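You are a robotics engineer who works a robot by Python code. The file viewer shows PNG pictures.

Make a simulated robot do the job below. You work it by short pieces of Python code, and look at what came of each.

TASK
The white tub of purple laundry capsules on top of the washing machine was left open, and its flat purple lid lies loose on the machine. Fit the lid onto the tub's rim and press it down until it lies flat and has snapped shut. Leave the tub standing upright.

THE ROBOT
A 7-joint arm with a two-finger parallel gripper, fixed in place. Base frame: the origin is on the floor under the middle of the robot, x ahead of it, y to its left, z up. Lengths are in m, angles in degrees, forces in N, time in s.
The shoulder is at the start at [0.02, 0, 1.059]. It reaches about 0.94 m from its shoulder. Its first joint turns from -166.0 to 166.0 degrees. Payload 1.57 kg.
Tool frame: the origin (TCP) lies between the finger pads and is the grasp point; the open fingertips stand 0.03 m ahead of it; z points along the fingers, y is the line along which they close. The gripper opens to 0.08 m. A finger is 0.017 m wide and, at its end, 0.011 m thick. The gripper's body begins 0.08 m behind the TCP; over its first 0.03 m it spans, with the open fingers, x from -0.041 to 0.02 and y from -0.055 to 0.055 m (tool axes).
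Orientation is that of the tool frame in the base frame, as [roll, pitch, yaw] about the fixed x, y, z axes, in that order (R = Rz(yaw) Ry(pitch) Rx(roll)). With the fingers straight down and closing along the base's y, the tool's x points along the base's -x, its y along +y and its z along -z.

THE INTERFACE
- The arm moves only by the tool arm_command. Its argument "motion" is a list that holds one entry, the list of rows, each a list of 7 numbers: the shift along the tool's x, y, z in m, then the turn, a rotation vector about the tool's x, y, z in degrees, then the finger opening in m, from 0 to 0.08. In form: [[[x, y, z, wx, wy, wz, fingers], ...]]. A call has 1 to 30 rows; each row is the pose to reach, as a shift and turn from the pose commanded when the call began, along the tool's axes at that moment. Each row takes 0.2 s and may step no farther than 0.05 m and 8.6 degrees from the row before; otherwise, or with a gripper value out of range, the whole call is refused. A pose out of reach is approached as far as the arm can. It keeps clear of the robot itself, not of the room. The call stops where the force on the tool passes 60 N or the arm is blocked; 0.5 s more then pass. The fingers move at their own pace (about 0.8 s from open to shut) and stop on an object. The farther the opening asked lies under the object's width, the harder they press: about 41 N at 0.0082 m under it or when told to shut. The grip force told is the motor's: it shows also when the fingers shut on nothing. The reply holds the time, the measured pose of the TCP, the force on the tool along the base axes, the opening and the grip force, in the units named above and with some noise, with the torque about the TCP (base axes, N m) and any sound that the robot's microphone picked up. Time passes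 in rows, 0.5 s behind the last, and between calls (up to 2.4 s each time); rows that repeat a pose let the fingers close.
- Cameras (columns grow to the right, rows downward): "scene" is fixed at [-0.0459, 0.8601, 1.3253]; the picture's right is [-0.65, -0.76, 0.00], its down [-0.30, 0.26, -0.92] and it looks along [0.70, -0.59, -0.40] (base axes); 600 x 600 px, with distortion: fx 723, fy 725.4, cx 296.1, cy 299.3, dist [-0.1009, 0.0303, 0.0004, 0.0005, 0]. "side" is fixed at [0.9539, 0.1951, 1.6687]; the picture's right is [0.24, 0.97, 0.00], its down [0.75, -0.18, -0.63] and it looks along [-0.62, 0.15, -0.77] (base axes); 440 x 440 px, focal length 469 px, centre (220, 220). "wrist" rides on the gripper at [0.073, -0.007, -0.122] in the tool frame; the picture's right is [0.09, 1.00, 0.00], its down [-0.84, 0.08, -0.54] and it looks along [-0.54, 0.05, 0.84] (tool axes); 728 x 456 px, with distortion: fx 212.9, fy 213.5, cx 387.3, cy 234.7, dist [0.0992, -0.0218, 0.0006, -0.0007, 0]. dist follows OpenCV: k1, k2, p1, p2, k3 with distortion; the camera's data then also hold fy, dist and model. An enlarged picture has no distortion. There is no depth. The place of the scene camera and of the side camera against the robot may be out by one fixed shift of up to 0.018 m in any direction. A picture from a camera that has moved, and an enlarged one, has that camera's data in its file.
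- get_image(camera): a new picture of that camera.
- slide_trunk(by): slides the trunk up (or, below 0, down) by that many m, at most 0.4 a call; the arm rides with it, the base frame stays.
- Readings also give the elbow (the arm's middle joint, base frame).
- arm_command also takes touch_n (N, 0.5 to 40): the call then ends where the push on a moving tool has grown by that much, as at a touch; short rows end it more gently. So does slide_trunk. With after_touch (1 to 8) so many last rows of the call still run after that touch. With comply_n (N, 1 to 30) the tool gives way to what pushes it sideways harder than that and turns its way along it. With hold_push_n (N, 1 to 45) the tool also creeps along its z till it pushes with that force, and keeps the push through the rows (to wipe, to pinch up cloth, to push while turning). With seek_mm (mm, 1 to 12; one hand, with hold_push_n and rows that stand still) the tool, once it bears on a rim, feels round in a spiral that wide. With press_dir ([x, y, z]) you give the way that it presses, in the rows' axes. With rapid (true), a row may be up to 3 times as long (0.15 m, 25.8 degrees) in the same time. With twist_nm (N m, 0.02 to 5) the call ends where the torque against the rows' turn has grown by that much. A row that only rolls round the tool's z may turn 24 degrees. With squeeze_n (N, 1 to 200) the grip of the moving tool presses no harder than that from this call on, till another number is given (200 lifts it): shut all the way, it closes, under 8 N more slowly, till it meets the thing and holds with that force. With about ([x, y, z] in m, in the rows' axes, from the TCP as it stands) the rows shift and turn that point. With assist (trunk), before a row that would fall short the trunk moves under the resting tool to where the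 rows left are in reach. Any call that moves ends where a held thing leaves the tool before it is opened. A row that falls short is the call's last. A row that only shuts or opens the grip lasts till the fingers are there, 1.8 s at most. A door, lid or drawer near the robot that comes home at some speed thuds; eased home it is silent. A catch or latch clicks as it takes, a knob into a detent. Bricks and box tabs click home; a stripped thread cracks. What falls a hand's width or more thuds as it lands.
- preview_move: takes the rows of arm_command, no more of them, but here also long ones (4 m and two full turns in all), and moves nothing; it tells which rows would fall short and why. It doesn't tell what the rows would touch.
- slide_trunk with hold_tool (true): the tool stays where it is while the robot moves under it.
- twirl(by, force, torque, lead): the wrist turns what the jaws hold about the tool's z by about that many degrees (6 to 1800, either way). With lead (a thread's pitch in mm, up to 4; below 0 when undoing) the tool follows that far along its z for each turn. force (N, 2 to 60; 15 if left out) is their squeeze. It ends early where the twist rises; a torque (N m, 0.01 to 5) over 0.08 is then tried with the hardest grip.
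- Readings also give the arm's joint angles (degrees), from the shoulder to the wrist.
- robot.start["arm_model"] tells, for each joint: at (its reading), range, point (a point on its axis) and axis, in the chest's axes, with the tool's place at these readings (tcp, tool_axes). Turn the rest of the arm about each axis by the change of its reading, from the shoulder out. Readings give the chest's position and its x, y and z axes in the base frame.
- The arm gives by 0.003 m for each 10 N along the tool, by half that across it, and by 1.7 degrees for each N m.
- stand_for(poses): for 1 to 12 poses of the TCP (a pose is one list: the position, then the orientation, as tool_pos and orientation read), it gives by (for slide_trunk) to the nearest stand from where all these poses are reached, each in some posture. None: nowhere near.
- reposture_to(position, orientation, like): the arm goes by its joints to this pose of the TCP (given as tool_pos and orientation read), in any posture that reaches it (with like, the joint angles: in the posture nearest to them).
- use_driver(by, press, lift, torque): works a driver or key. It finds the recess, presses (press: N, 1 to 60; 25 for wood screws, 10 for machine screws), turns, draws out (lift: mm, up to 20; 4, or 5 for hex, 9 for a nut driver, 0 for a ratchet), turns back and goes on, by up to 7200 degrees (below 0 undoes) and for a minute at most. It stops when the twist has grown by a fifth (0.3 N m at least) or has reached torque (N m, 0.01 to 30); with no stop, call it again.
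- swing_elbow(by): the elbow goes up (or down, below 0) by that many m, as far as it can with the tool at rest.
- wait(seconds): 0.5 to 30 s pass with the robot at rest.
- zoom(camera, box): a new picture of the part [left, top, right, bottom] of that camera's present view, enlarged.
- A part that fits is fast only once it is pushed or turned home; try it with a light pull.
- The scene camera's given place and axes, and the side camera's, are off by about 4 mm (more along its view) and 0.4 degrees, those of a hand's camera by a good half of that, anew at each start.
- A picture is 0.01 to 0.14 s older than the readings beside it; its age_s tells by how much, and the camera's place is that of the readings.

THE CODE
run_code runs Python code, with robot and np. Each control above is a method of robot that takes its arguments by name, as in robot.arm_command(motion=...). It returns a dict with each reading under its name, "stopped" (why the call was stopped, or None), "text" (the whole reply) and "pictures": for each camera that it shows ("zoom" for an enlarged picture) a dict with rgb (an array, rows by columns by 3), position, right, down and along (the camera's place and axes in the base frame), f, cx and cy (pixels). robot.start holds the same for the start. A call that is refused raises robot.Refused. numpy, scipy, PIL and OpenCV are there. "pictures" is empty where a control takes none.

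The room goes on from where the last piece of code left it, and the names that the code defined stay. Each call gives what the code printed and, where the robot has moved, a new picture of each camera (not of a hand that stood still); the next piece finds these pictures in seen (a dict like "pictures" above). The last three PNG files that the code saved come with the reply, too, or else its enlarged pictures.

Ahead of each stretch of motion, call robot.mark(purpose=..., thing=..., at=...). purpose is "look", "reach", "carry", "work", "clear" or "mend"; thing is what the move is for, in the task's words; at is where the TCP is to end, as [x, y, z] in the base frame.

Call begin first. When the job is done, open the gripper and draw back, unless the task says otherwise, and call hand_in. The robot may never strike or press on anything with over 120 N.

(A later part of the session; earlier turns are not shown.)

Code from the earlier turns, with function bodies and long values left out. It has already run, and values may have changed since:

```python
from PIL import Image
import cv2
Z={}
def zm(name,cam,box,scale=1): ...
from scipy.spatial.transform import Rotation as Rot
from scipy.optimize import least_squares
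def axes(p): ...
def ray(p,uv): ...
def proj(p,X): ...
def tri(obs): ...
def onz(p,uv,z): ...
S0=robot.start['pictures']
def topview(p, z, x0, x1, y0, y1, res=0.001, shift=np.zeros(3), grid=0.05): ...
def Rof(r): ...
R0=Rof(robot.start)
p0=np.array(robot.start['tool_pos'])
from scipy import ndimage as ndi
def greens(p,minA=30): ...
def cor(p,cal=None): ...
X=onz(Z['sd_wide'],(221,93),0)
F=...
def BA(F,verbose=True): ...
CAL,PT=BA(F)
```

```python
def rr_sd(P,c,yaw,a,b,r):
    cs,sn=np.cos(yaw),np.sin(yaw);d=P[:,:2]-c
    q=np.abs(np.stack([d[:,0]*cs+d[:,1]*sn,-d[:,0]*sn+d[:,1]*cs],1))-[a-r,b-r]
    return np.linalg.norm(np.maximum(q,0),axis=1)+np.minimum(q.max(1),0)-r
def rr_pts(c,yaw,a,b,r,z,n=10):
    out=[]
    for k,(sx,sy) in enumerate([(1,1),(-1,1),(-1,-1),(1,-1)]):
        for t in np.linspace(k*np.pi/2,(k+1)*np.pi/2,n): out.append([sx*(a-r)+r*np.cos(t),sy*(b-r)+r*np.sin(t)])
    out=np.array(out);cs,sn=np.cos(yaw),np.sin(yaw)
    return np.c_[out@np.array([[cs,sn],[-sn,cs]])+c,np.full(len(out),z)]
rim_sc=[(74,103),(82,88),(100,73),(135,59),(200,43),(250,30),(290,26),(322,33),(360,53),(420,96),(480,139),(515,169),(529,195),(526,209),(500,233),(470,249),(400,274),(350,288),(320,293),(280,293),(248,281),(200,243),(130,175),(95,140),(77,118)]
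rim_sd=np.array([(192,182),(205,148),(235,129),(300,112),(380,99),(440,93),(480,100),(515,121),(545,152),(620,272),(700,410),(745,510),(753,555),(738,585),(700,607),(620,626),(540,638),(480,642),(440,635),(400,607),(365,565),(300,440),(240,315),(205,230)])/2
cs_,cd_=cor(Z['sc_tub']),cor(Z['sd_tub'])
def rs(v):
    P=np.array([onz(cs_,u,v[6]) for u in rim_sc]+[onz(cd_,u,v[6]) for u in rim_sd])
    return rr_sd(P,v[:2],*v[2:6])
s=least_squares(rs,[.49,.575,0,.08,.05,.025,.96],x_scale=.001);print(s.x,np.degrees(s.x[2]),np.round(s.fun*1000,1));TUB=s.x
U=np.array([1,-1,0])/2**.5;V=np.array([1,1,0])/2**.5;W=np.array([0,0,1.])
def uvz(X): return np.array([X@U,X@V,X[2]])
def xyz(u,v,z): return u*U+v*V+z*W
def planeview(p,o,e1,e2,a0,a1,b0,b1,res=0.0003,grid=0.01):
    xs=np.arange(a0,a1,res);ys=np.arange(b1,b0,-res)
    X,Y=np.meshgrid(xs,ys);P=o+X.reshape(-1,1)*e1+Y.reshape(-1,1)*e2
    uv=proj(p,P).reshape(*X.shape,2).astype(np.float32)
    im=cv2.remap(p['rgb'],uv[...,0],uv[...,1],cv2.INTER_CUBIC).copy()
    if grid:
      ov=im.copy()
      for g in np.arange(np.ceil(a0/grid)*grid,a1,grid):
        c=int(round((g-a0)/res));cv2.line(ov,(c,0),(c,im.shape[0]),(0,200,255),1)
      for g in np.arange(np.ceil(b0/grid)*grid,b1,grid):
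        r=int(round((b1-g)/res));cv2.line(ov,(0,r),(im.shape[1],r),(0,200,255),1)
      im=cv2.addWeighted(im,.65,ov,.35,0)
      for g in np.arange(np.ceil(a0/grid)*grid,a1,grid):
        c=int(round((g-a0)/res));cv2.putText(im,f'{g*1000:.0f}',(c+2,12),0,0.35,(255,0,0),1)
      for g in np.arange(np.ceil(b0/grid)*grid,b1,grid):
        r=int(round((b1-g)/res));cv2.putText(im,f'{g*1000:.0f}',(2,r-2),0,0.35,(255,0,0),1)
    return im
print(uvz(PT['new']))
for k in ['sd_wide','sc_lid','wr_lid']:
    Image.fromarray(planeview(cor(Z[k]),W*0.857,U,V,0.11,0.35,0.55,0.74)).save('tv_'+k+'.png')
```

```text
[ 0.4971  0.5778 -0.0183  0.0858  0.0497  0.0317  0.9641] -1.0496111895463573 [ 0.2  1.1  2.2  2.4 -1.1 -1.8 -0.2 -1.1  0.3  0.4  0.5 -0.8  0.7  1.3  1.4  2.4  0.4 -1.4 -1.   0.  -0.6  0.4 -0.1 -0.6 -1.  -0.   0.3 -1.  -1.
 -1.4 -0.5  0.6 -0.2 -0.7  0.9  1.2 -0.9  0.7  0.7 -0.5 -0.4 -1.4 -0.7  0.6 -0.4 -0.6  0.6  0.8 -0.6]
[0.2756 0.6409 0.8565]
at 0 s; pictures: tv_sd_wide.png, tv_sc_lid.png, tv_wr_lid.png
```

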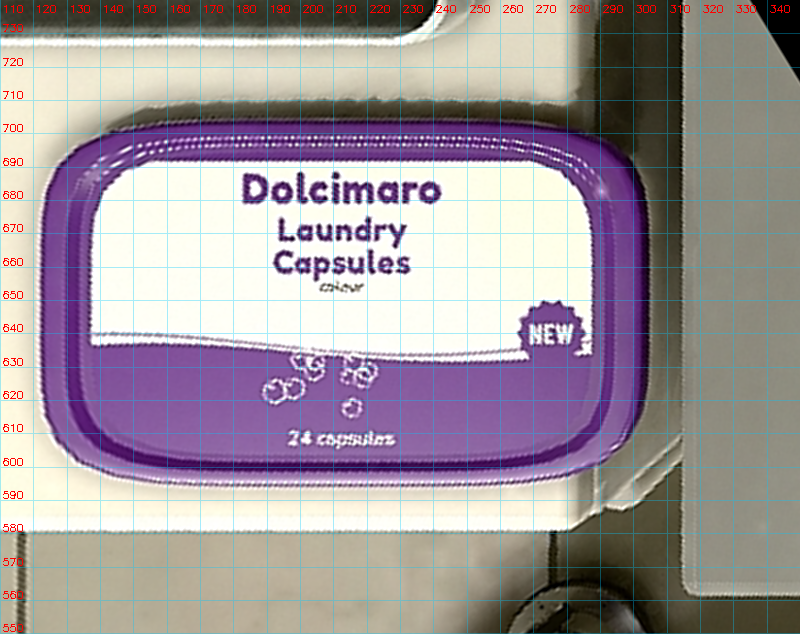

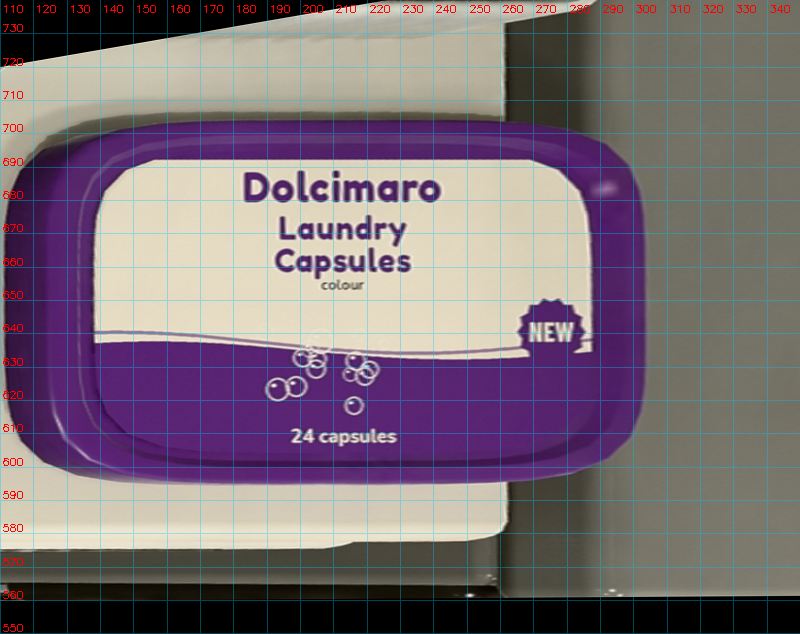

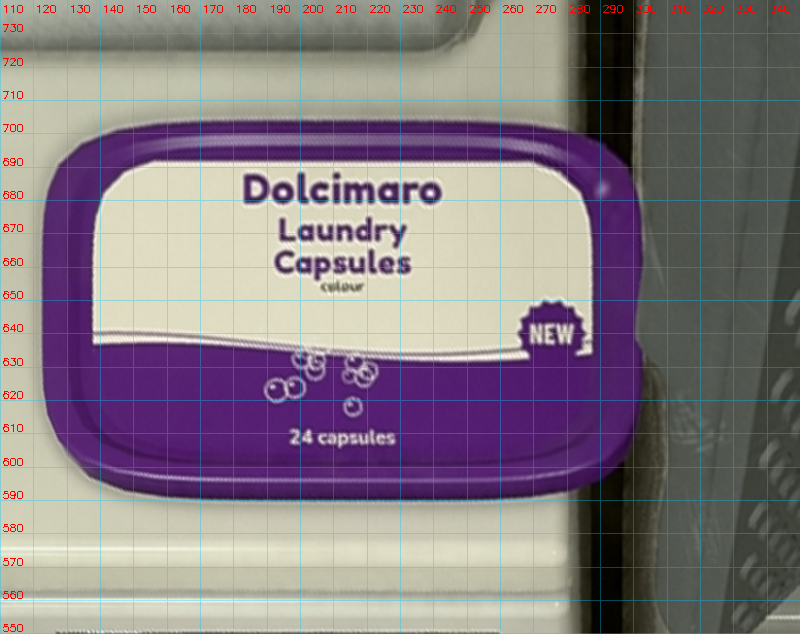

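```python
def se_sd(P,c,yaw,a,b,n):
    cs,sn=np.cos(yaw),np.sin(yaw);d=P[:,:2]-c
    x=np.abs(d[:,0]*cs+d[:,1]*sn)/a+1e-9;y=np.abs(-d[:,0]*sn+d[:,1]*cs)/b+1e-9
    g=(x**n+y**n)**(1/n);gr=np.hypot((x/g)**(n-1)/a,(y/g)**(n-1)/b)
    return (g-1)/gr
def se_pts(c,yaw,a,b,n,z,N=120):
    t=np.linspace(0,2*np.pi,N,endpoint=False);r=(np.abs(np.cos(t))**n+np.abs(np.sin(t))**n)**(-1/n)
    o=np.c_[a*r*np.cos(t),b*r*np.sin(t)];cs,sn=np.cos(yaw),np.sin(yaw)
    return np.c_[o@np.array([[cs,sn],[-sn,cs]])+c,np.full(N,z)]
def rs(v):
    P=np.array([onz(cs_,u,v[6]) for u in rim_sc]+[onz(cd_,u,v[6]) for u in rim_sd])
    return se_sd(P,v[:2],*v[2:6])
s=least_squares(rs,[.49,.575,0,.08,.05,5,.96],x_scale=[.001]*5+[.1,.001]);print(s.x,np.degrees(s.x[2]),np.round(s.fun*1000,1));TUB=s.x
C=lambda k:cor(Z[k])
for nm,o in [('handle near',[('sc_gap',(460,440)),('wr_grip',(424,94))]),('handle far',[('sc_gap',(456,271)),('wr_grip',(343,155))]),('knob',[('sc_gap',(441,100)),('wr_grip',(265,232))]),('stain',[('sc_tub',(573,523)),('sd_tub',(57,175))])]:
    X,e=tri([(C(k),uv) for k,uv in o]);print(nm,uvz(X),e)
from scipy.spatial.transform import Slerp
CMD={'p':p0.copy(),'R':R0.copy(),'w':0.08}
def rows_for(poses):
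    p,R=CMD['p'],CMD['R']
    return [[*map(float,R.T@(q-p)),*map(float,Rot.from_matrix(R.T@Q).as_rotvec(degrees=True)),float(w)] for q,Q,w in poses]
def line(a,b,n,ease=True):
    sl=Slerp([0,1],Rot.from_matrix([a[1],b[1]]));out=[]
    for i in range(1,n+1):
        t=i/n
        if ease: t=0.5*t+0.5*(t*t*(3-2*t))
        out.append((a[0]+(b[0]-a[0])*t,sl(t).as_matrix(),a[2]+(b[2]-a[2])*t))
    return out
def cur(): return (CMD['p'].copy(),CMD['R'].copy(),CMD['w'])
RG=np.c_[-U,W,V]
pre=(xyz(0.294,0.505,0.853),RG,0.036)
path=line(cur(),pre,16)
print(robot.preview_move(motion=[rows_for(path)])['text'])
RP=Rot.from_euler('z',44,degrees=True).as_matrix()@RG
print(robot.preview_move(motion=[rows_for(path+[(xyz(0.294,0.615,0.853),RG,0.036),(xyz(0.294,0.615,1.0),RG,0.0),(np.array([.578,.545,1.0]),RP,0.),(np.array([.578,.545,.975]),RP,0.)])]))
```

```text
[ 0.4971  0.5779 -0.0202  0.0856  0.0505  4.4913  0.9641] -1.1572432827411216 [ 0.3  0.4  2.2  2.7 -0.9 -1.8 -0.7 -0.1 -0.1 -0.4  0.1  0.4  0.6  0.7  1.8  2.7  0.7 -1.3 -1.7 -0.   0.4 -0.3 -0.9 -0.8  0.1  0.8 -0.3 -1.1 -0.8
 -1.  -0.7 -0.   0.2  0.2  0.   0.5  0.2  0.6  0.  -0.3 -0.2 -1.1 -1.  -0.   0.   0.2 -0.2  0.1 -0.1]
handle near [0.3613 0.5275 0.7626] [0.004 0.004]
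handle far [0.4708 0.527  0.7674] [0.0047 0.0047]
knob [0.6038 0.5363 0.7767] [0.0015 0.0015]
stain [-0.1003  0.6638  0.8506] [0.0004 0.0004]
every row is in reach
{'stopped': None, 'text': 'every row is in reach', 'every row is in reach': '', 'pictures': {}}
at 0 s; pictures: scene, wrist, side
```

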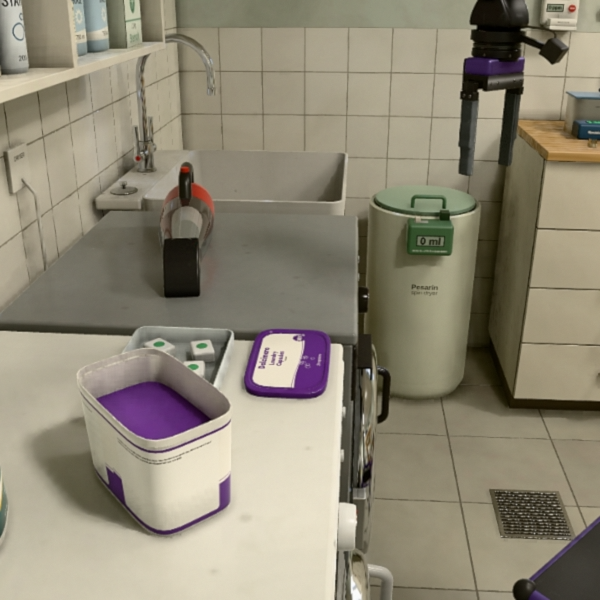

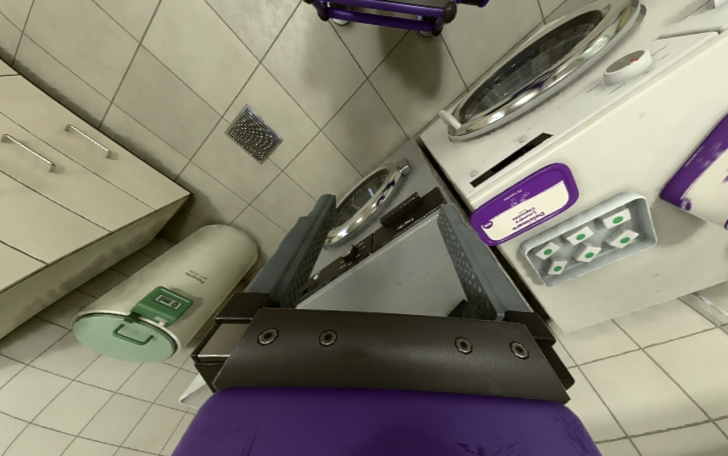

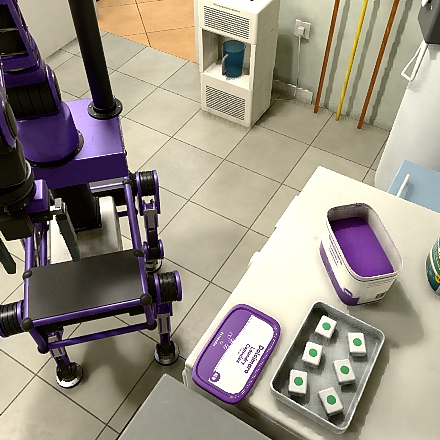

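```python
LOG=[]
def go(poses,**kw):
    r=robot.arm_command(motion=[rows_for(poses)],**kw);LOG.append(r)
    print(r['text'])
    if r['stopped'] or 'hold_push_n' in kw or 'comply_n' in kw:
        CMD.update(p=np.array(r['tool_pos']),R=Rof(r),w=poses[-1][2])
    else:
        CMD.update(p=poses[-1][0].copy(),R=poses[-1][1].copy(),w=poses[-1][2])
    print('err mm',1000*(np.array(r['tool_pos'])-poses[-1][0]),'rot',Rot.from_matrix(Rof(r)@poses[-1][1].T).as_rotvec(degrees=True))
    return r
_zm=zm
def zm(name,cam,box,scale=1):
    p=_zm(name,cam,box,scale);p['cam']=cam;return p
pre=(xyz(0.294,0.505,0.855),RG,0.036)
robot.mark(purpose='reach',thing='purple lid',at=[float(x) for x in pre[0]])
r=go(line(cur(),pre,16))
print(uvz(np.array(r['tool_pos'])))
```

```text
time: 4.0
tool_pos: [0.5635, 0.1487, 0.8552]
orientation: [89.8, 0.0, 134.7]
force: [0.9, -0.2, -0.3]
moment: [-0.01, -0.01, -0.02]
width: 0.0351
grasp_force: 0.2
joint angles: [26.2, 66.3, 26.1, 116.4, 122.6, 70.1, -102.6]
elbow: [0.3306, -0.1383, 1.1755]
joints allow a turn about the tool's z of: [350.0, -110.0]
trunk travel left (down, up): [-0.074, 0.041]
chest position: [0.0005, 0.0006, 1.0595]
chest axes: [[1.0, 0.0, 0.0], [0.0, 1.0, 0.0], [0.0, 0.0, 1.0]]
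err mm [-1.4783 -0.4995  0.2   ] rot [ 0.1411 -0.1418 -0.3   ]
[0.2933 0.5036 0.8552]
at 4 s; pictures: scene, wrist, side
```

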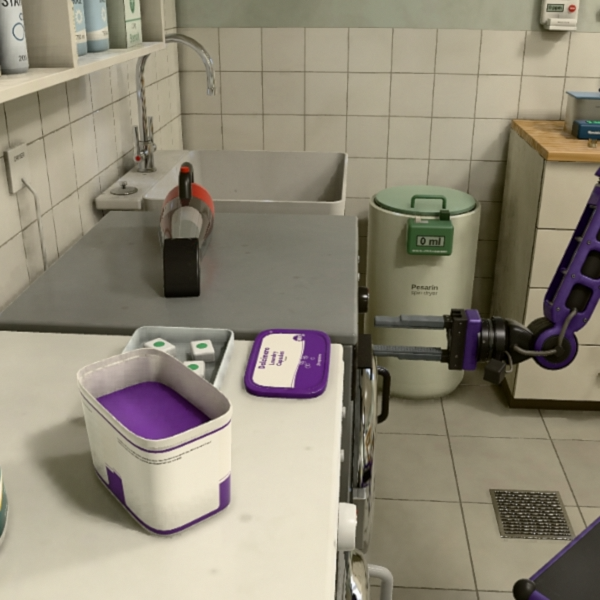

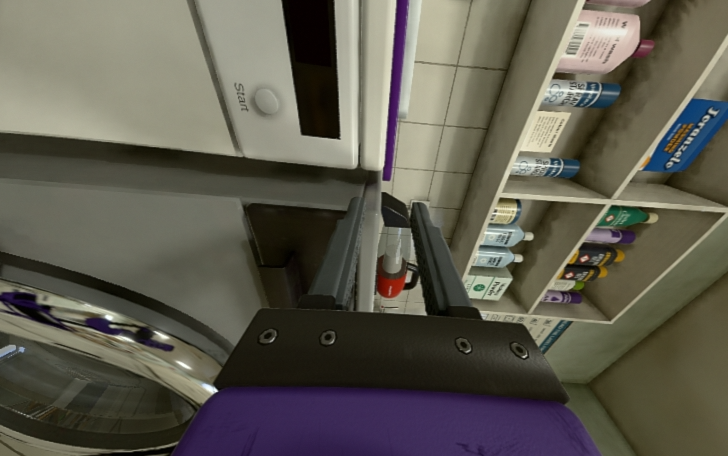

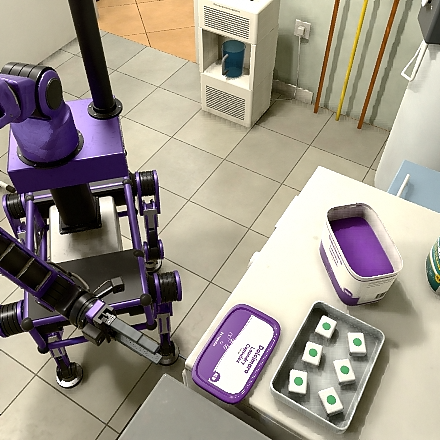

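```python
zm('wr_pre','wrist',[270,90,510,240]);zm('sd_pre','side',[100,290,240,430]);zm('sc_pre','scene',[290,280,440,430])
Image.fromarray(planeview(C('wr_pre'),V*0.596,U,W,0.19,0.37,0.80,0.90,res=0.0002)).save('a.png')
Image.fromarray(planeview(C('sd_pre'),W*0.85,U,V,0.24,0.36,0.44,0.68,res=0.00025)).save('b.png')
p1=np.array(r['tool_pos']);R1=Rof(r)
def draw(k,Ps,scale=1,col=(255,0,0),rad=2,im=None):
    if im is None: im=cv2.resize(Z[k]['rgb'],None,fx=scale,fy=scale,interpolation=cv2.INTER_CUBIC)
    for u in proj(C(k),np.array(Ps)): cv2.circle(im,tuple(int(round(x)) for x in (u+.5)*scale-.5),rad,col,-1)
    return im
tips=[p1+R1@[x,y,0.03] for y in (-.0286,-.0176,.0176,.0286) for x in (-.0085,.0085)]
Image.fromarray(np.hstack([draw('sd_pre',tips,2),draw('sc_pre',tips,880/600)])).save('c.png')
```

```text
at 4 s; pictures: a.png, b.png, c.png
```

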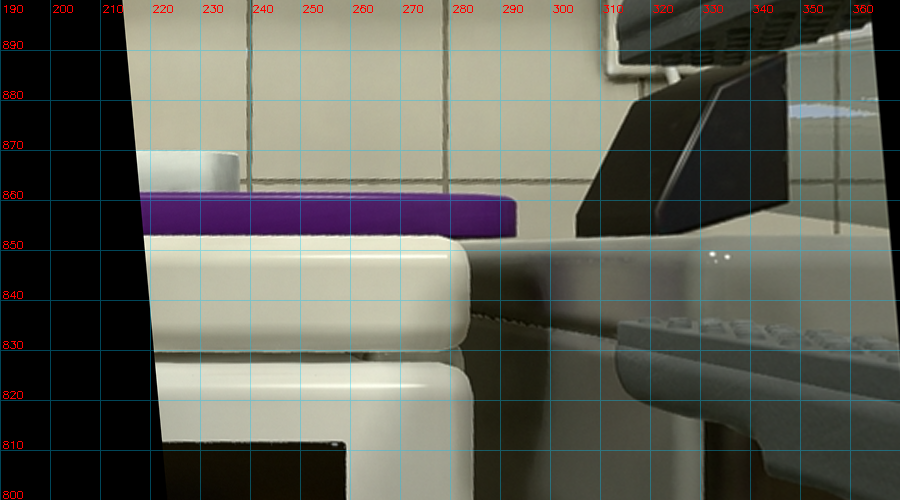

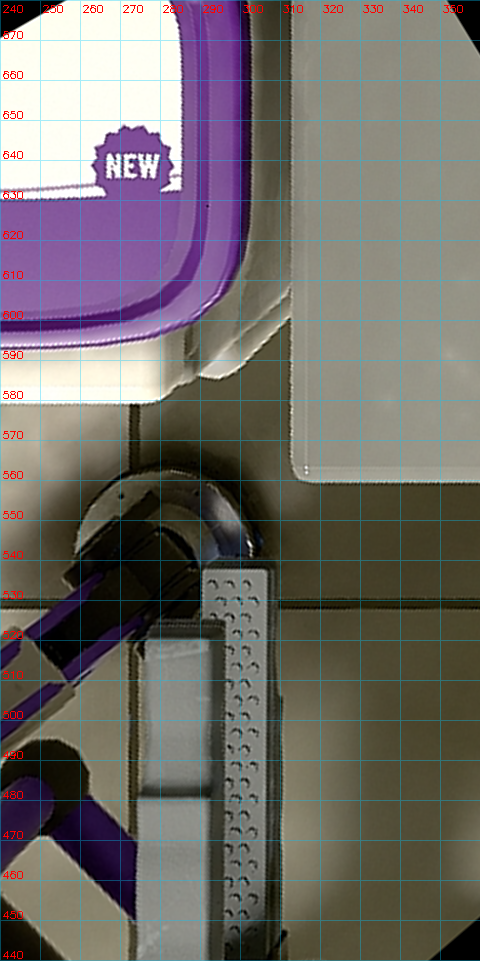

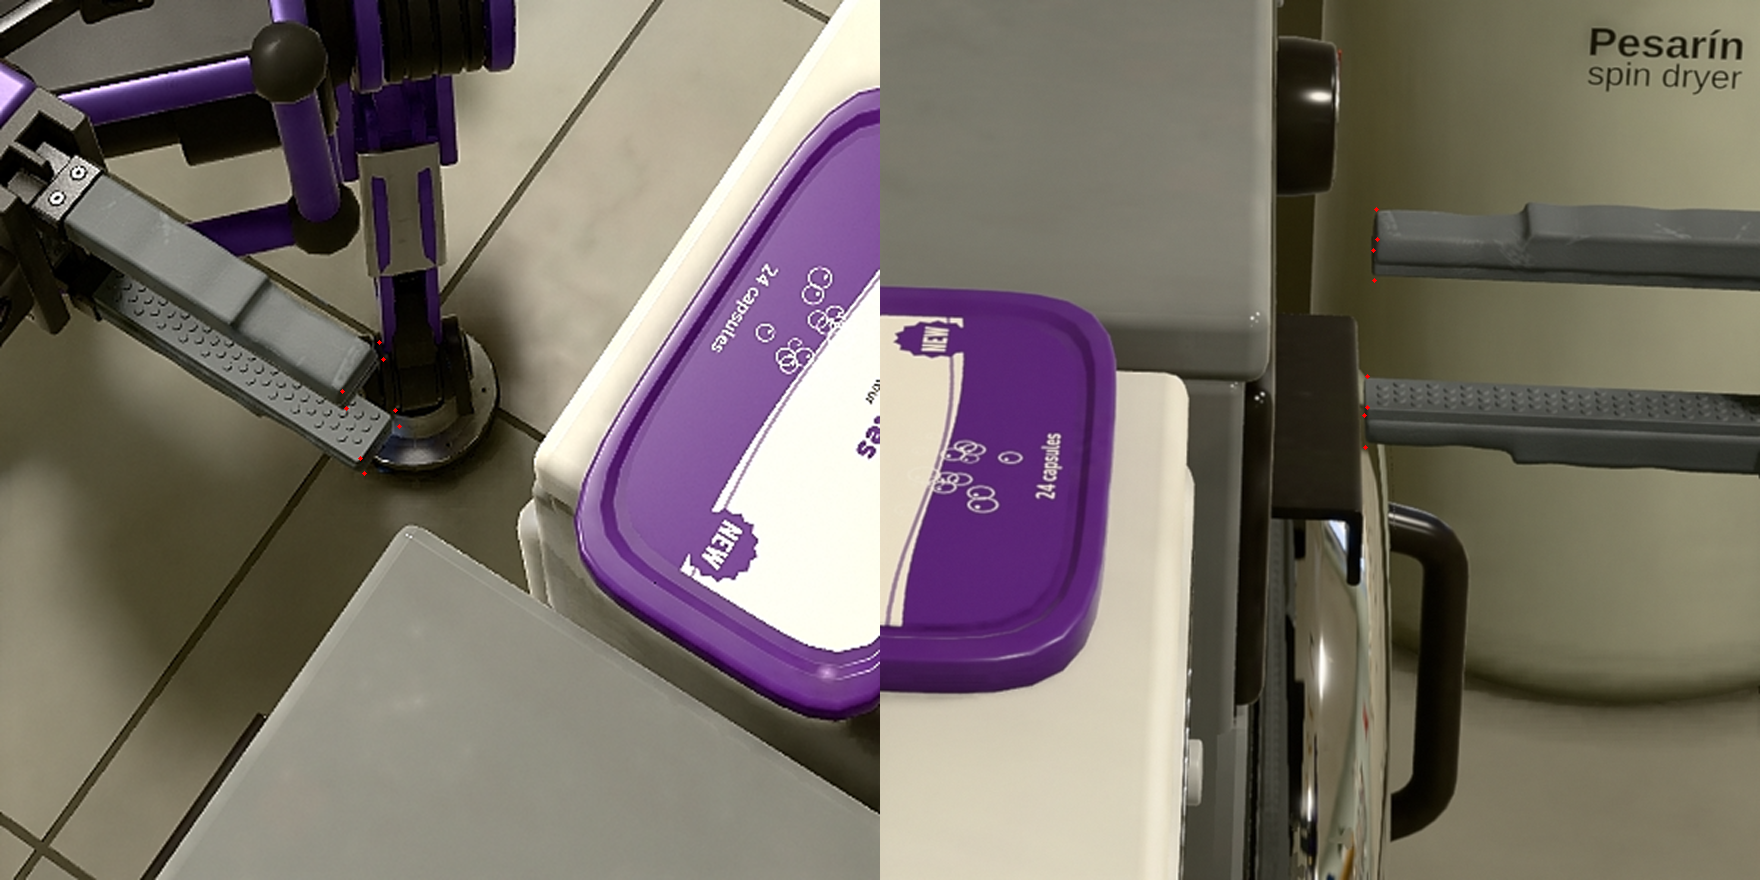

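```python
print(uvz(Z['wr_pre']['position']),uvz(C('wr_pre')['position']),R1.T@(Z['wr_pre']['position']-p1),R0.T@(Z['wr_grip']['position']-p0))
print(axes(Z['wr_pre'])@R1,axes(Z['wr_grip'])@R0)
Image.fromarray(draw('wr_pre',tips,2)).save('a.png')
Image.fromarray(planeview(C('wr_pre'),V*0.5336,U,W,0.25,0.33,0.82,0.89,res=0.0001)).save('b.png')
```

```text
[0.2205 0.3818 0.8484] [0.219  0.3817 0.8498] [ 0.0722 -0.0064 -0.1222] [ 0.0731 -0.0087 -0.1213]
[[ 0.0908  0.9959 -0.002 ]
 [-0.8368  0.0752 -0.5423]
 [-0.5399  0.0509  0.8402]] [[ 0.0904  0.9959  0.001 ]
 [-0.8359  0.0764 -0.5435]
 [-0.5414  0.0483  0.8394]]
at 4 s; pictures: a.png, b.png
```

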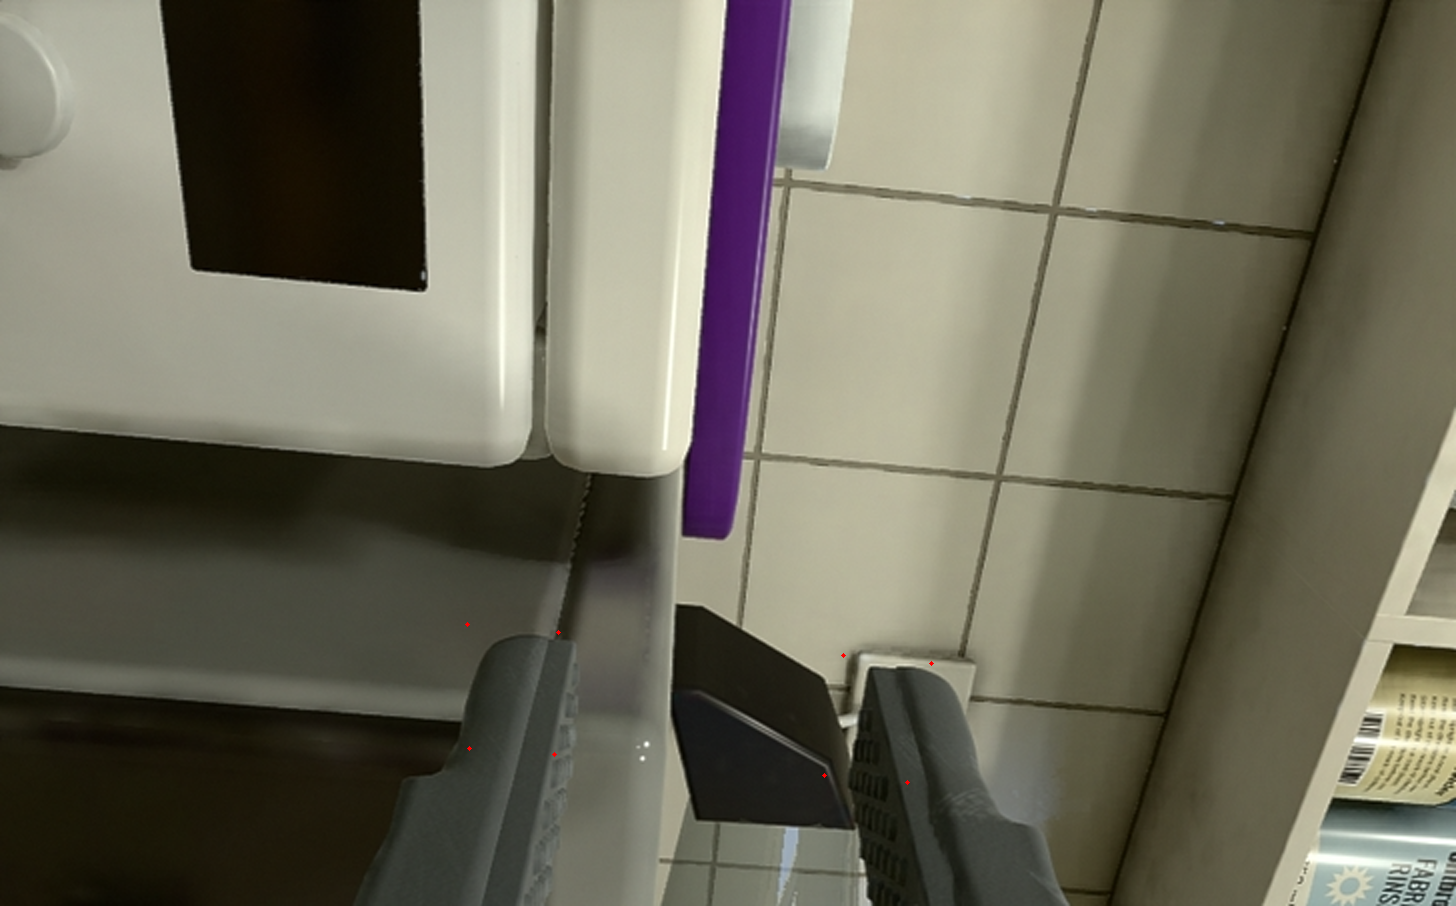

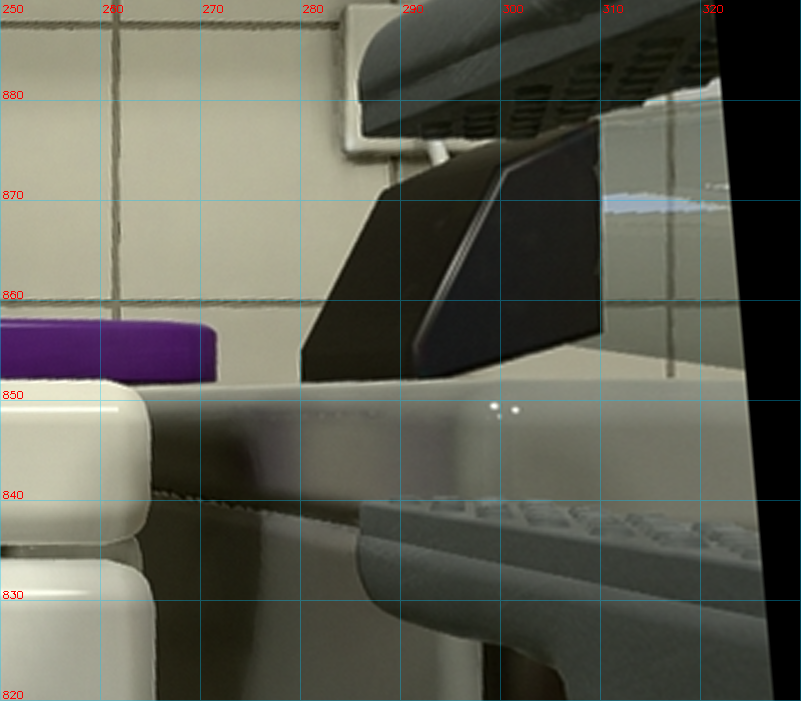

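```python
g=(xyz(0.297,0.620,0.855),RG,0.028)
robot.mark(purpose='reach',thing='purple lid',at=[float(x) for x in g[0]])
mid=(xyz(0.297,0.53,0.855),RG,0.028)
r=go(line(cur(),mid,2,False)+line(mid,g,8))
print(uvz(np.array(r['tool_pos'])))
zm('wr_g','wrist',[270,110,510,260]);zm('sd_g','side',[150,290,290,430],2);zm('sc_g','scene',[230,280,390,440])
```

```text
time: 6.4
tool_pos: [0.6472, 0.2269, 0.8543]
orientation: [90.1, 0.0, 134.7]
force: [-0.1, 0.1, 0.5]
moment: [-0.02, 0.01, 0.02]
width: 0.0282
grasp_force: 0.1
joint angles: [15.7, 70.4, 29.9, 99.4, 129.5, 60.2, -98.3]
elbow: [0.3626, -0.0782, 1.1515]
joints allow a turn about the tool's z of: [340.0, -110.0]
trunk travel left (down, up): [-0.074, 0.041]
chest position: [0.0005, 0.0006, 1.0595]
chest axes: [[1.0, 0.0, 0.0], [0.0, 1.0, 0.0], [0.0, 0.0, 1.0]]
err mm [-1.2169 -1.4955 -0.7   ] rot [-0.0705  0.0709 -0.3   ]
[0.2972 0.6181 0.8543]
at 6 s; pictures: scene, wrist, side, wr_g.png, sd_g.png, sc_g.png
```

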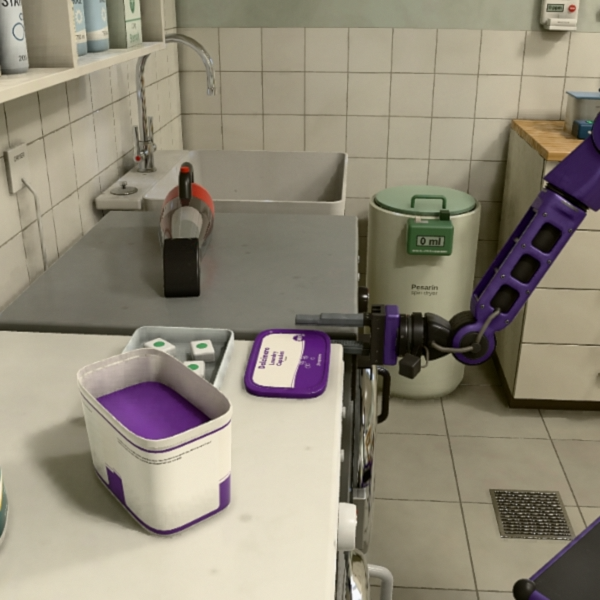

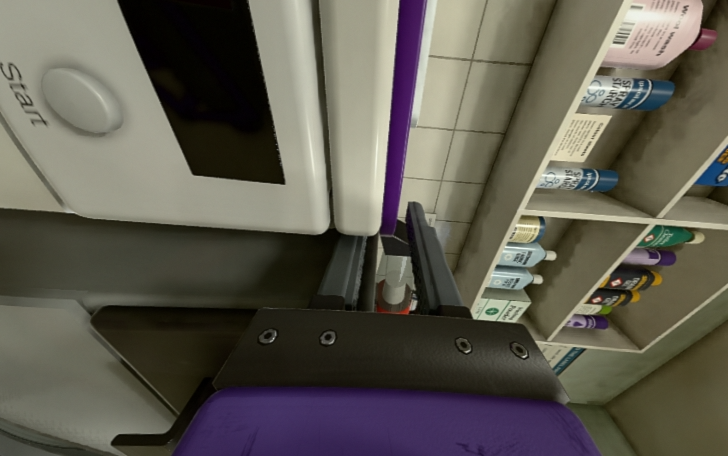

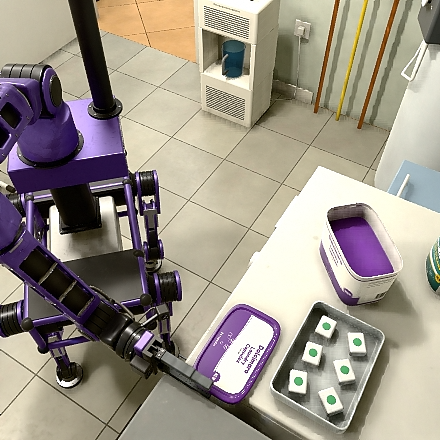

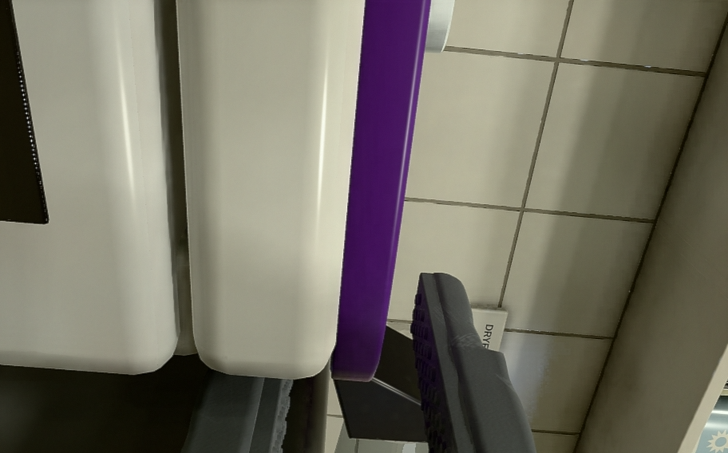

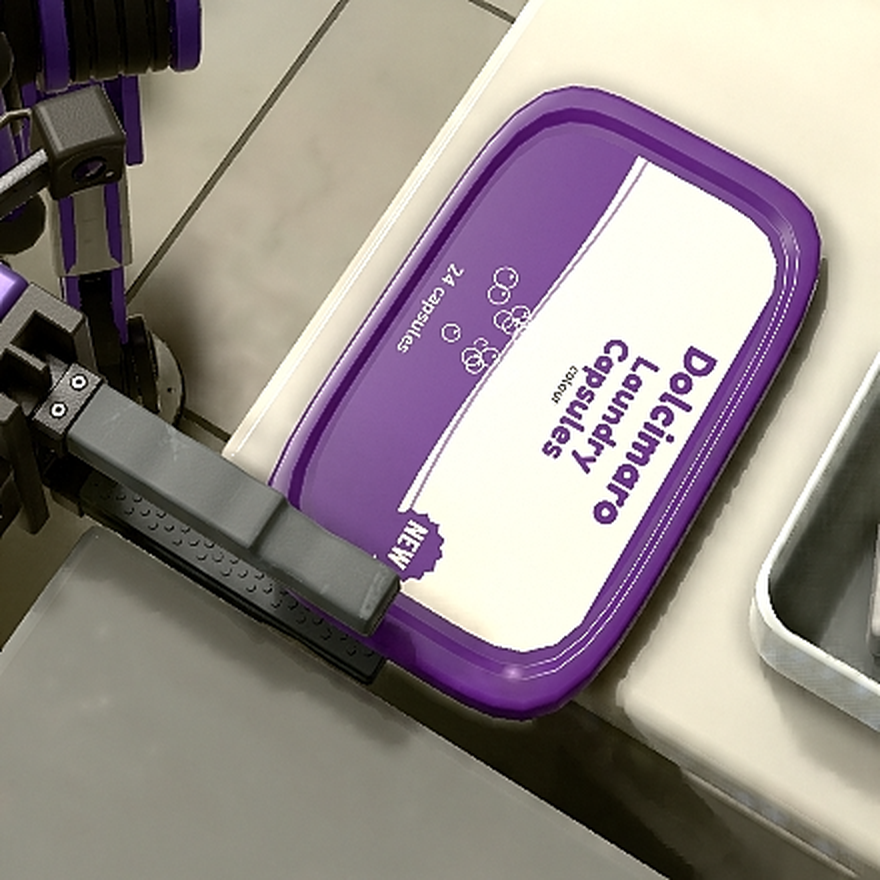

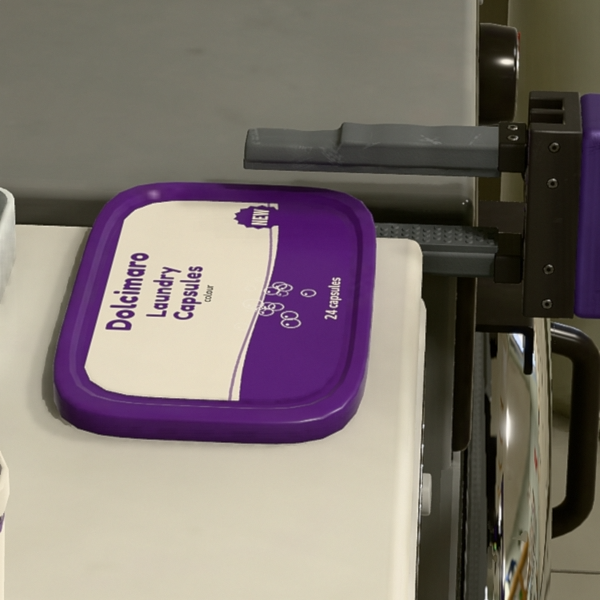

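```python
r=go([(g[0],RG,0.0)],squeeze_n=25)
zm('wr_g2','wrist',[270,110,510,260]);zm('sd_g2','side',[150,290,290,430],2);zm('sc_g2','scene',[230,280,390,440])
```

```text
time: 7.5
tool_pos: [0.6471, 0.2272, 0.8546]
orientation: [90.1, 0.0, 134.7]
force: [-0.4, -0.3, -0.2]
mean force: [-0.22, 0.21, 0.1]
moment: [-0.03, -0.01, 0.01]
width: 0.0091
grasp_force: 27.6
joint angles: [15.7, 70.4, 29.9, 99.4, 129.5, 60.2, -98.3]
elbow: [0.3626, -0.0782, 1.1515]
joints allow a turn about the tool's z of: [340.0, -110.0]
trunk travel left (down, up): [-0.074, 0.041]
chest position: [0.0005, 0.0006, 1.0595]
chest axes: [[1.0, 0.0, 0.0], [0.0, 1.0, 0.0], [0.0, 0.0, 1.0]]
err mm [-1.3169 -1.1955 -0.4   ] rot [-0.0705  0.0709 -0.3   ]
at 8 s; pictures: scene, wrist, side, wr_g2.png, sd_g2.png, sc_g2.png
```

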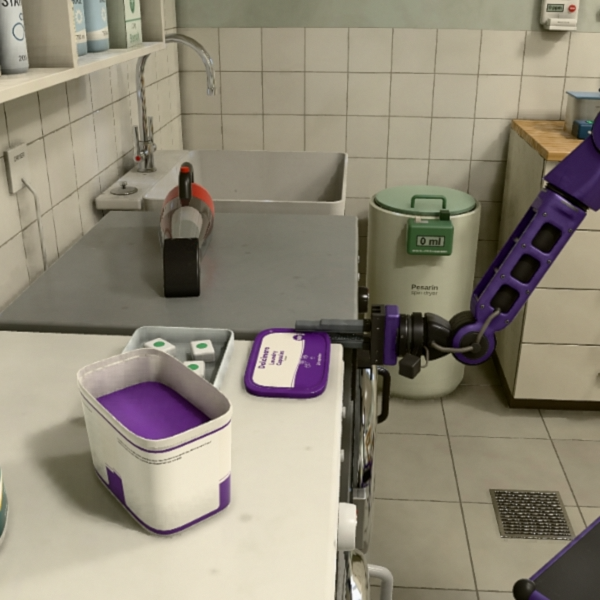

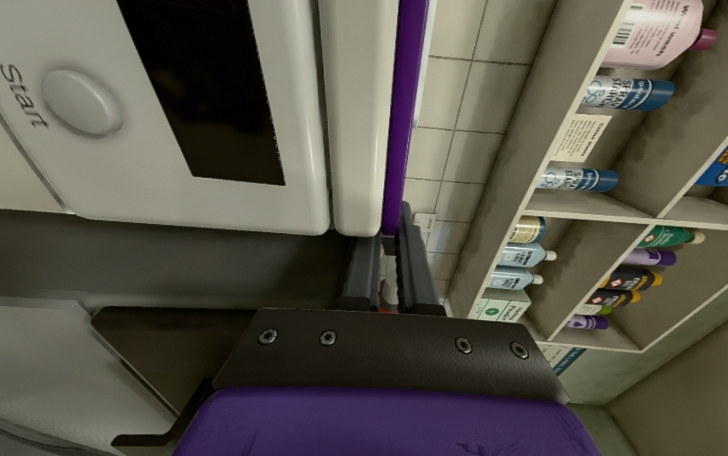

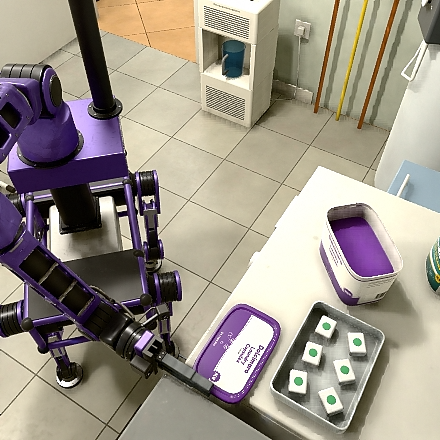

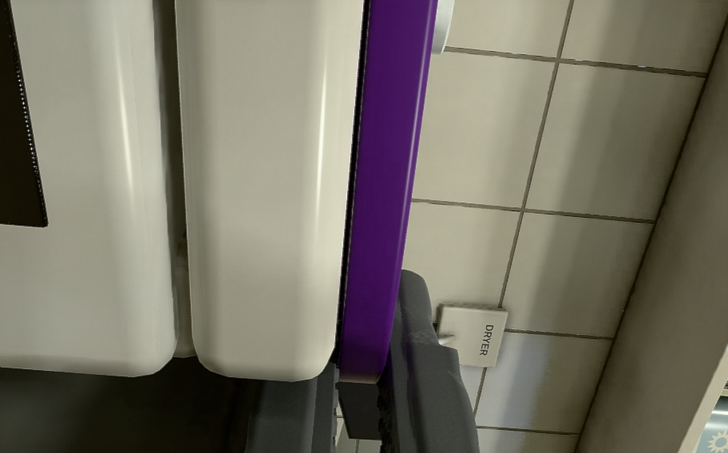

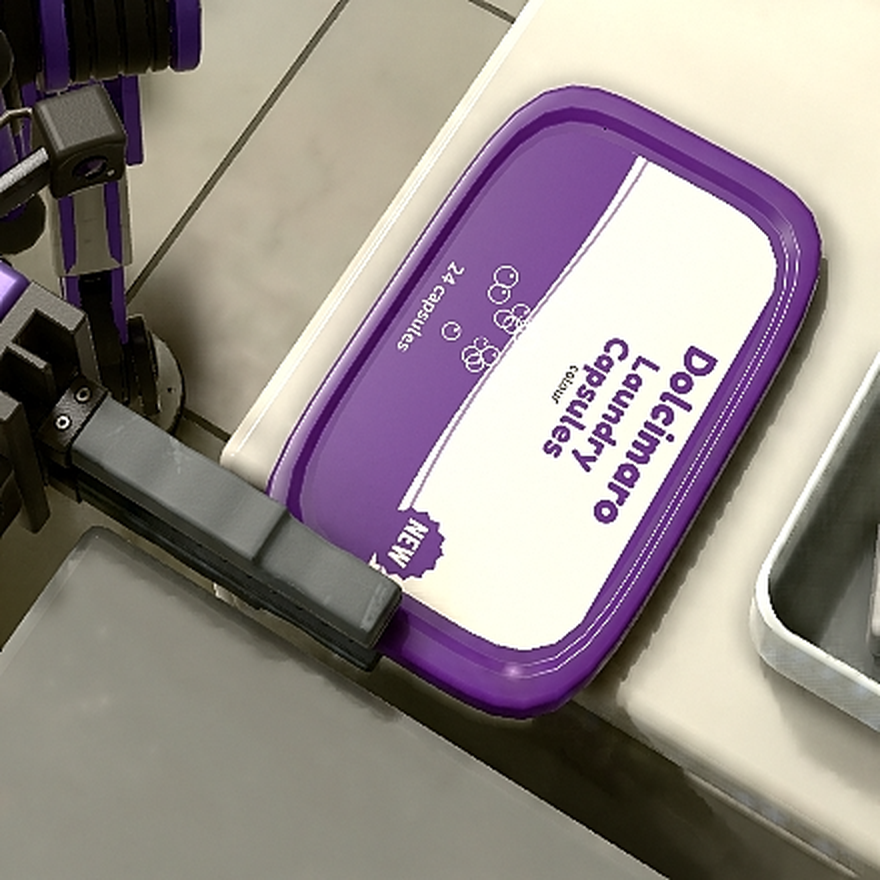

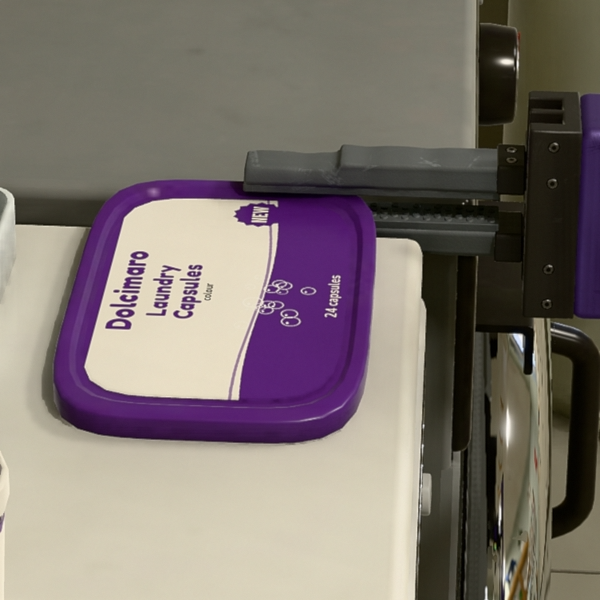

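```python
zm('sc_rim','scene',[70,320,240,490]);zm('sd_rim','side',[318,196,408,286])
ex=np.array([np.cos(TUB[2]),np.sin(TUB[2]),0]);ey=np.cross(W,ex);tc=np.array([TUB[0],TUB[1],TUB[6]])
def outl(im,a0,b1,res,P,col=(255,0,0)):
    for q in P: cv2.circle(im,(int(round((q[0]-a0)/res)),int(round((b1-q[1])/res))),1,col,-1)
    return im
for k in ['sc_rim','sd_rim']:
    im=planeview(C(k),tc,ex,ey,-.1,.1,-.065,.065,res=0.0002)
    Image.fromarray(outl(im,-.1,.065,.0002,se_pts([0,0],0,*TUB[3:7]))).save('tv_'+k+'.png')
```

```text
at 8 s; pictures: sd_rim.png, tv_sc_rim.png, tv_sd_rim.png
```

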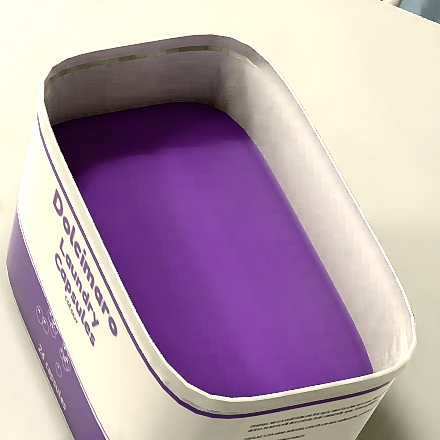

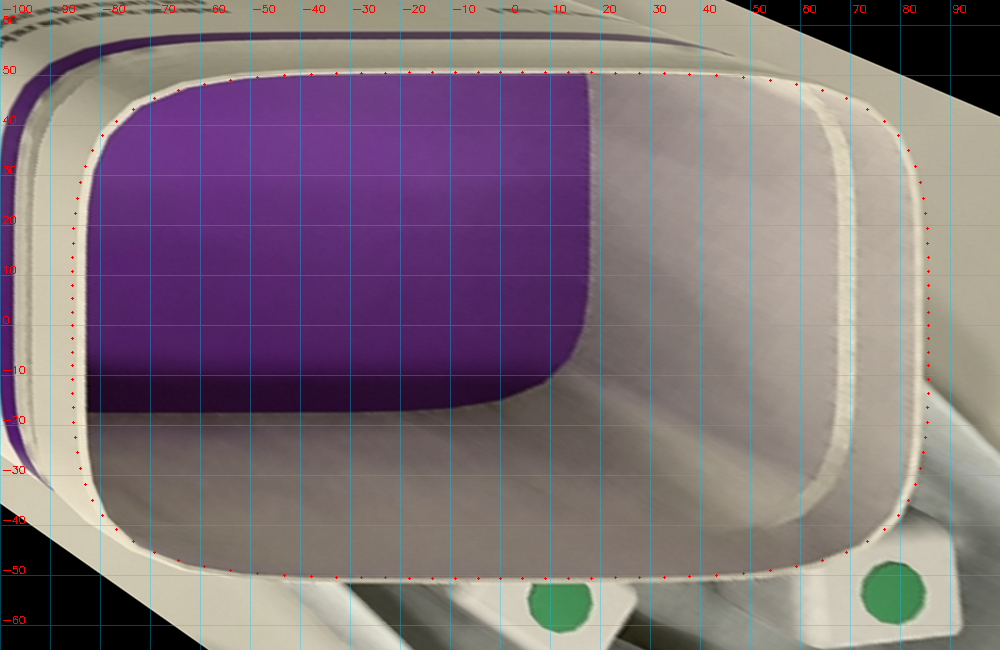

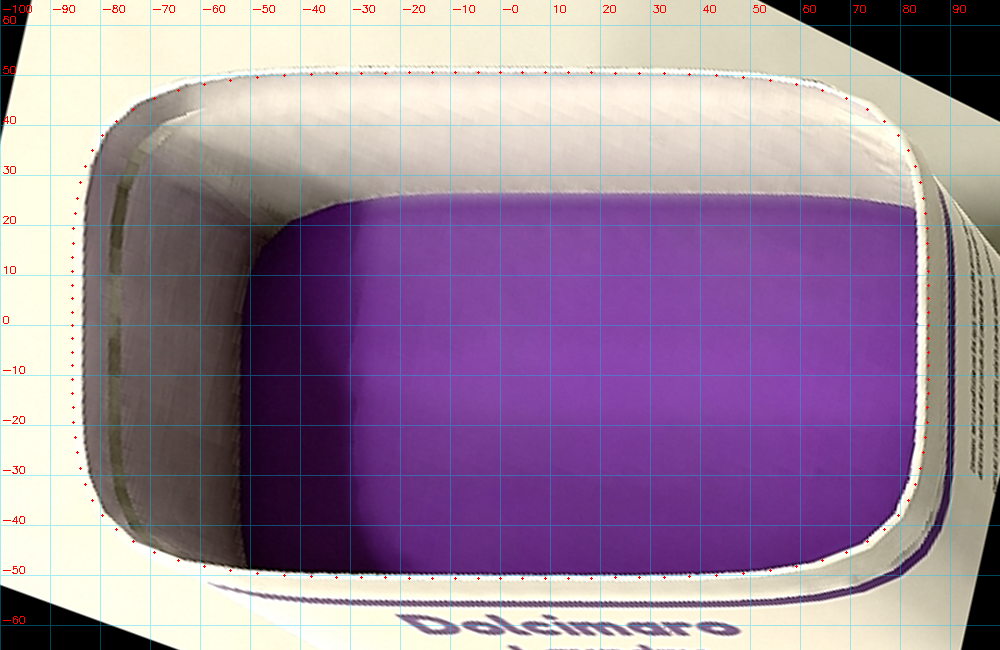

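```python
CMD.update(p=np.array([0.64715,0.22705,0.8546]),R=Rot.from_euler('z',-0.3,degrees=True).as_matrix()@RG)
# lid frame: X to the gripped end, Y away from the hand, Z up
Lp=xyz(0.2127,0.649,0.8553);LR=np.c_[U,V,W]
HOLD={'p':CMD['R'].T@(Lp-CMD['p']),'R':CMD['R'].T@LR};print(HOLD)
RT=np.c_[ex,ey,W]
def tool_for(lp,lR):
    R=lR@HOLD['R'].T;return (lp-R@HOLD['p'],R,0.0)
def lidpose(tilt,far):  # far: mid-height point of the far end (X=-0.085) in the tub frame
    lR=RT@Rot.from_euler('y',-tilt,degrees=True).as_matrix()
    return tc+RT@np.array(far)-lR@[-0.085,0,0],lR
hov=tool_for(*lidpose(7,[-0.088,0,0.020]));print(hov)
a=cur();N=20
ctrl=np.array([a[0],a[0]+[0,0,0.15],a[0]*0.6+hov[0]*0.4+[0,0,0.125],hov[0]+[0,0,0.03],hov[0]])
from math import comb
sl=Slerp([0,1],Rot.from_matrix([a[1],hov[1]]));path=[]
for i in range(1,N+1):
    t=i/N;t=0.25*t+0.75*t*t*(3-2*t)
    p=sum(comb(4,k)*t**k*(1-t)**(4-k)*ctrl[k] for k in range(5))
    f=np.clip((p[1]-a[0][1])/(hov[0][1]-a[0][1]),0,1)
    path.append((p,sl(f).as_matrix(),0.0))
    lp=p+path[-1][1]@HOLD['p'];lR=path[-1][1]@HOLD['R']
    O=se_pts([0,0],0,.0885,.0545,5,-.005)@lR.T+lp
    print(i,uvz(p),'lid low',O[:,2].min().round(3),'to tub',se_sd(O,TUB[:2],*TUB[2:6]).min().round(3))
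print(robot.preview_move(motion=[rows_for(path)])['text'])
```

```text
{'p': array([0.0845, 0.0007, 0.0304]), 'R': array([[-1.    ,  0.0052,  0.    ],
       [ 0.    ,  0.    ,  1.    ],
       [ 0.0052,  1.    ,  0.    ]])}
(array([0.5767, 0.5454, 1.004 ]), array([[-0.9922, -0.1218,  0.0254],
       [ 0.0253,  0.0025,  0.9997],
       [-0.1219,  0.9925,  0.0006]]), 0.0)
1 [0.2968 0.6183 0.8651] lid low 0.861 to tub 0.129
2 [0.2957 0.619  0.8808] lid low 0.876 to tub 0.128
3 [0.2926 0.621  0.8998] lid low 0.895 to tub 0.125
4 [0.2867 0.6247 0.9207] lid low 0.916 to tub 0.119
5 [0.2772 0.6308 0.9418] lid low 0.936 to tub 0.11
6 [0.2634 0.6396 0.9618] lid low 0.955 to tub 0.097
7 [0.2453 0.6511 0.9797] lid low 0.972 to tub 0.08
8 [0.2231 0.6653 0.9948] lid low 0.985 to tub 0.06
9 [0.1976 0.6815 1.0068] lid low 0.995 to tub 0.038
10 [0.1699 0.6992 1.0156] lid low 1.002 to tub 0.014
11 [0.1414 0.7174 1.0212] lid low 1.005 to tub -0.009
12 [0.1137 0.735  1.0241] lid low 1.006 to tub -0.038
13 [0.0883 0.7512 1.0246] lid low 1.004 to tub -0.079
14 [0.0665 0.7651 1.0232] lid low 1.001 to tub -0.057
15 [0.0491 0.7762 1.0204] lid low 0.997 to tub -0.029
16 [0.0365 0.7842 1.0168] lid low 0.993 to tub -0.011
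17 [0.0284 0.7894 1.013 ] lid low 0.988 to tub -0.002
18 [0.0241 0.7921 1.0092] lid low 0.984 to tub -0.0
19 [0.0224 0.7932 1.0061] lid low 0.981 to tub -0.001
20 [0.0221 0.7934 1.004 ] lid low 0.979 to tub -0.001
every row is in reach
at 8 s; pictures: scene, wrist, side
```

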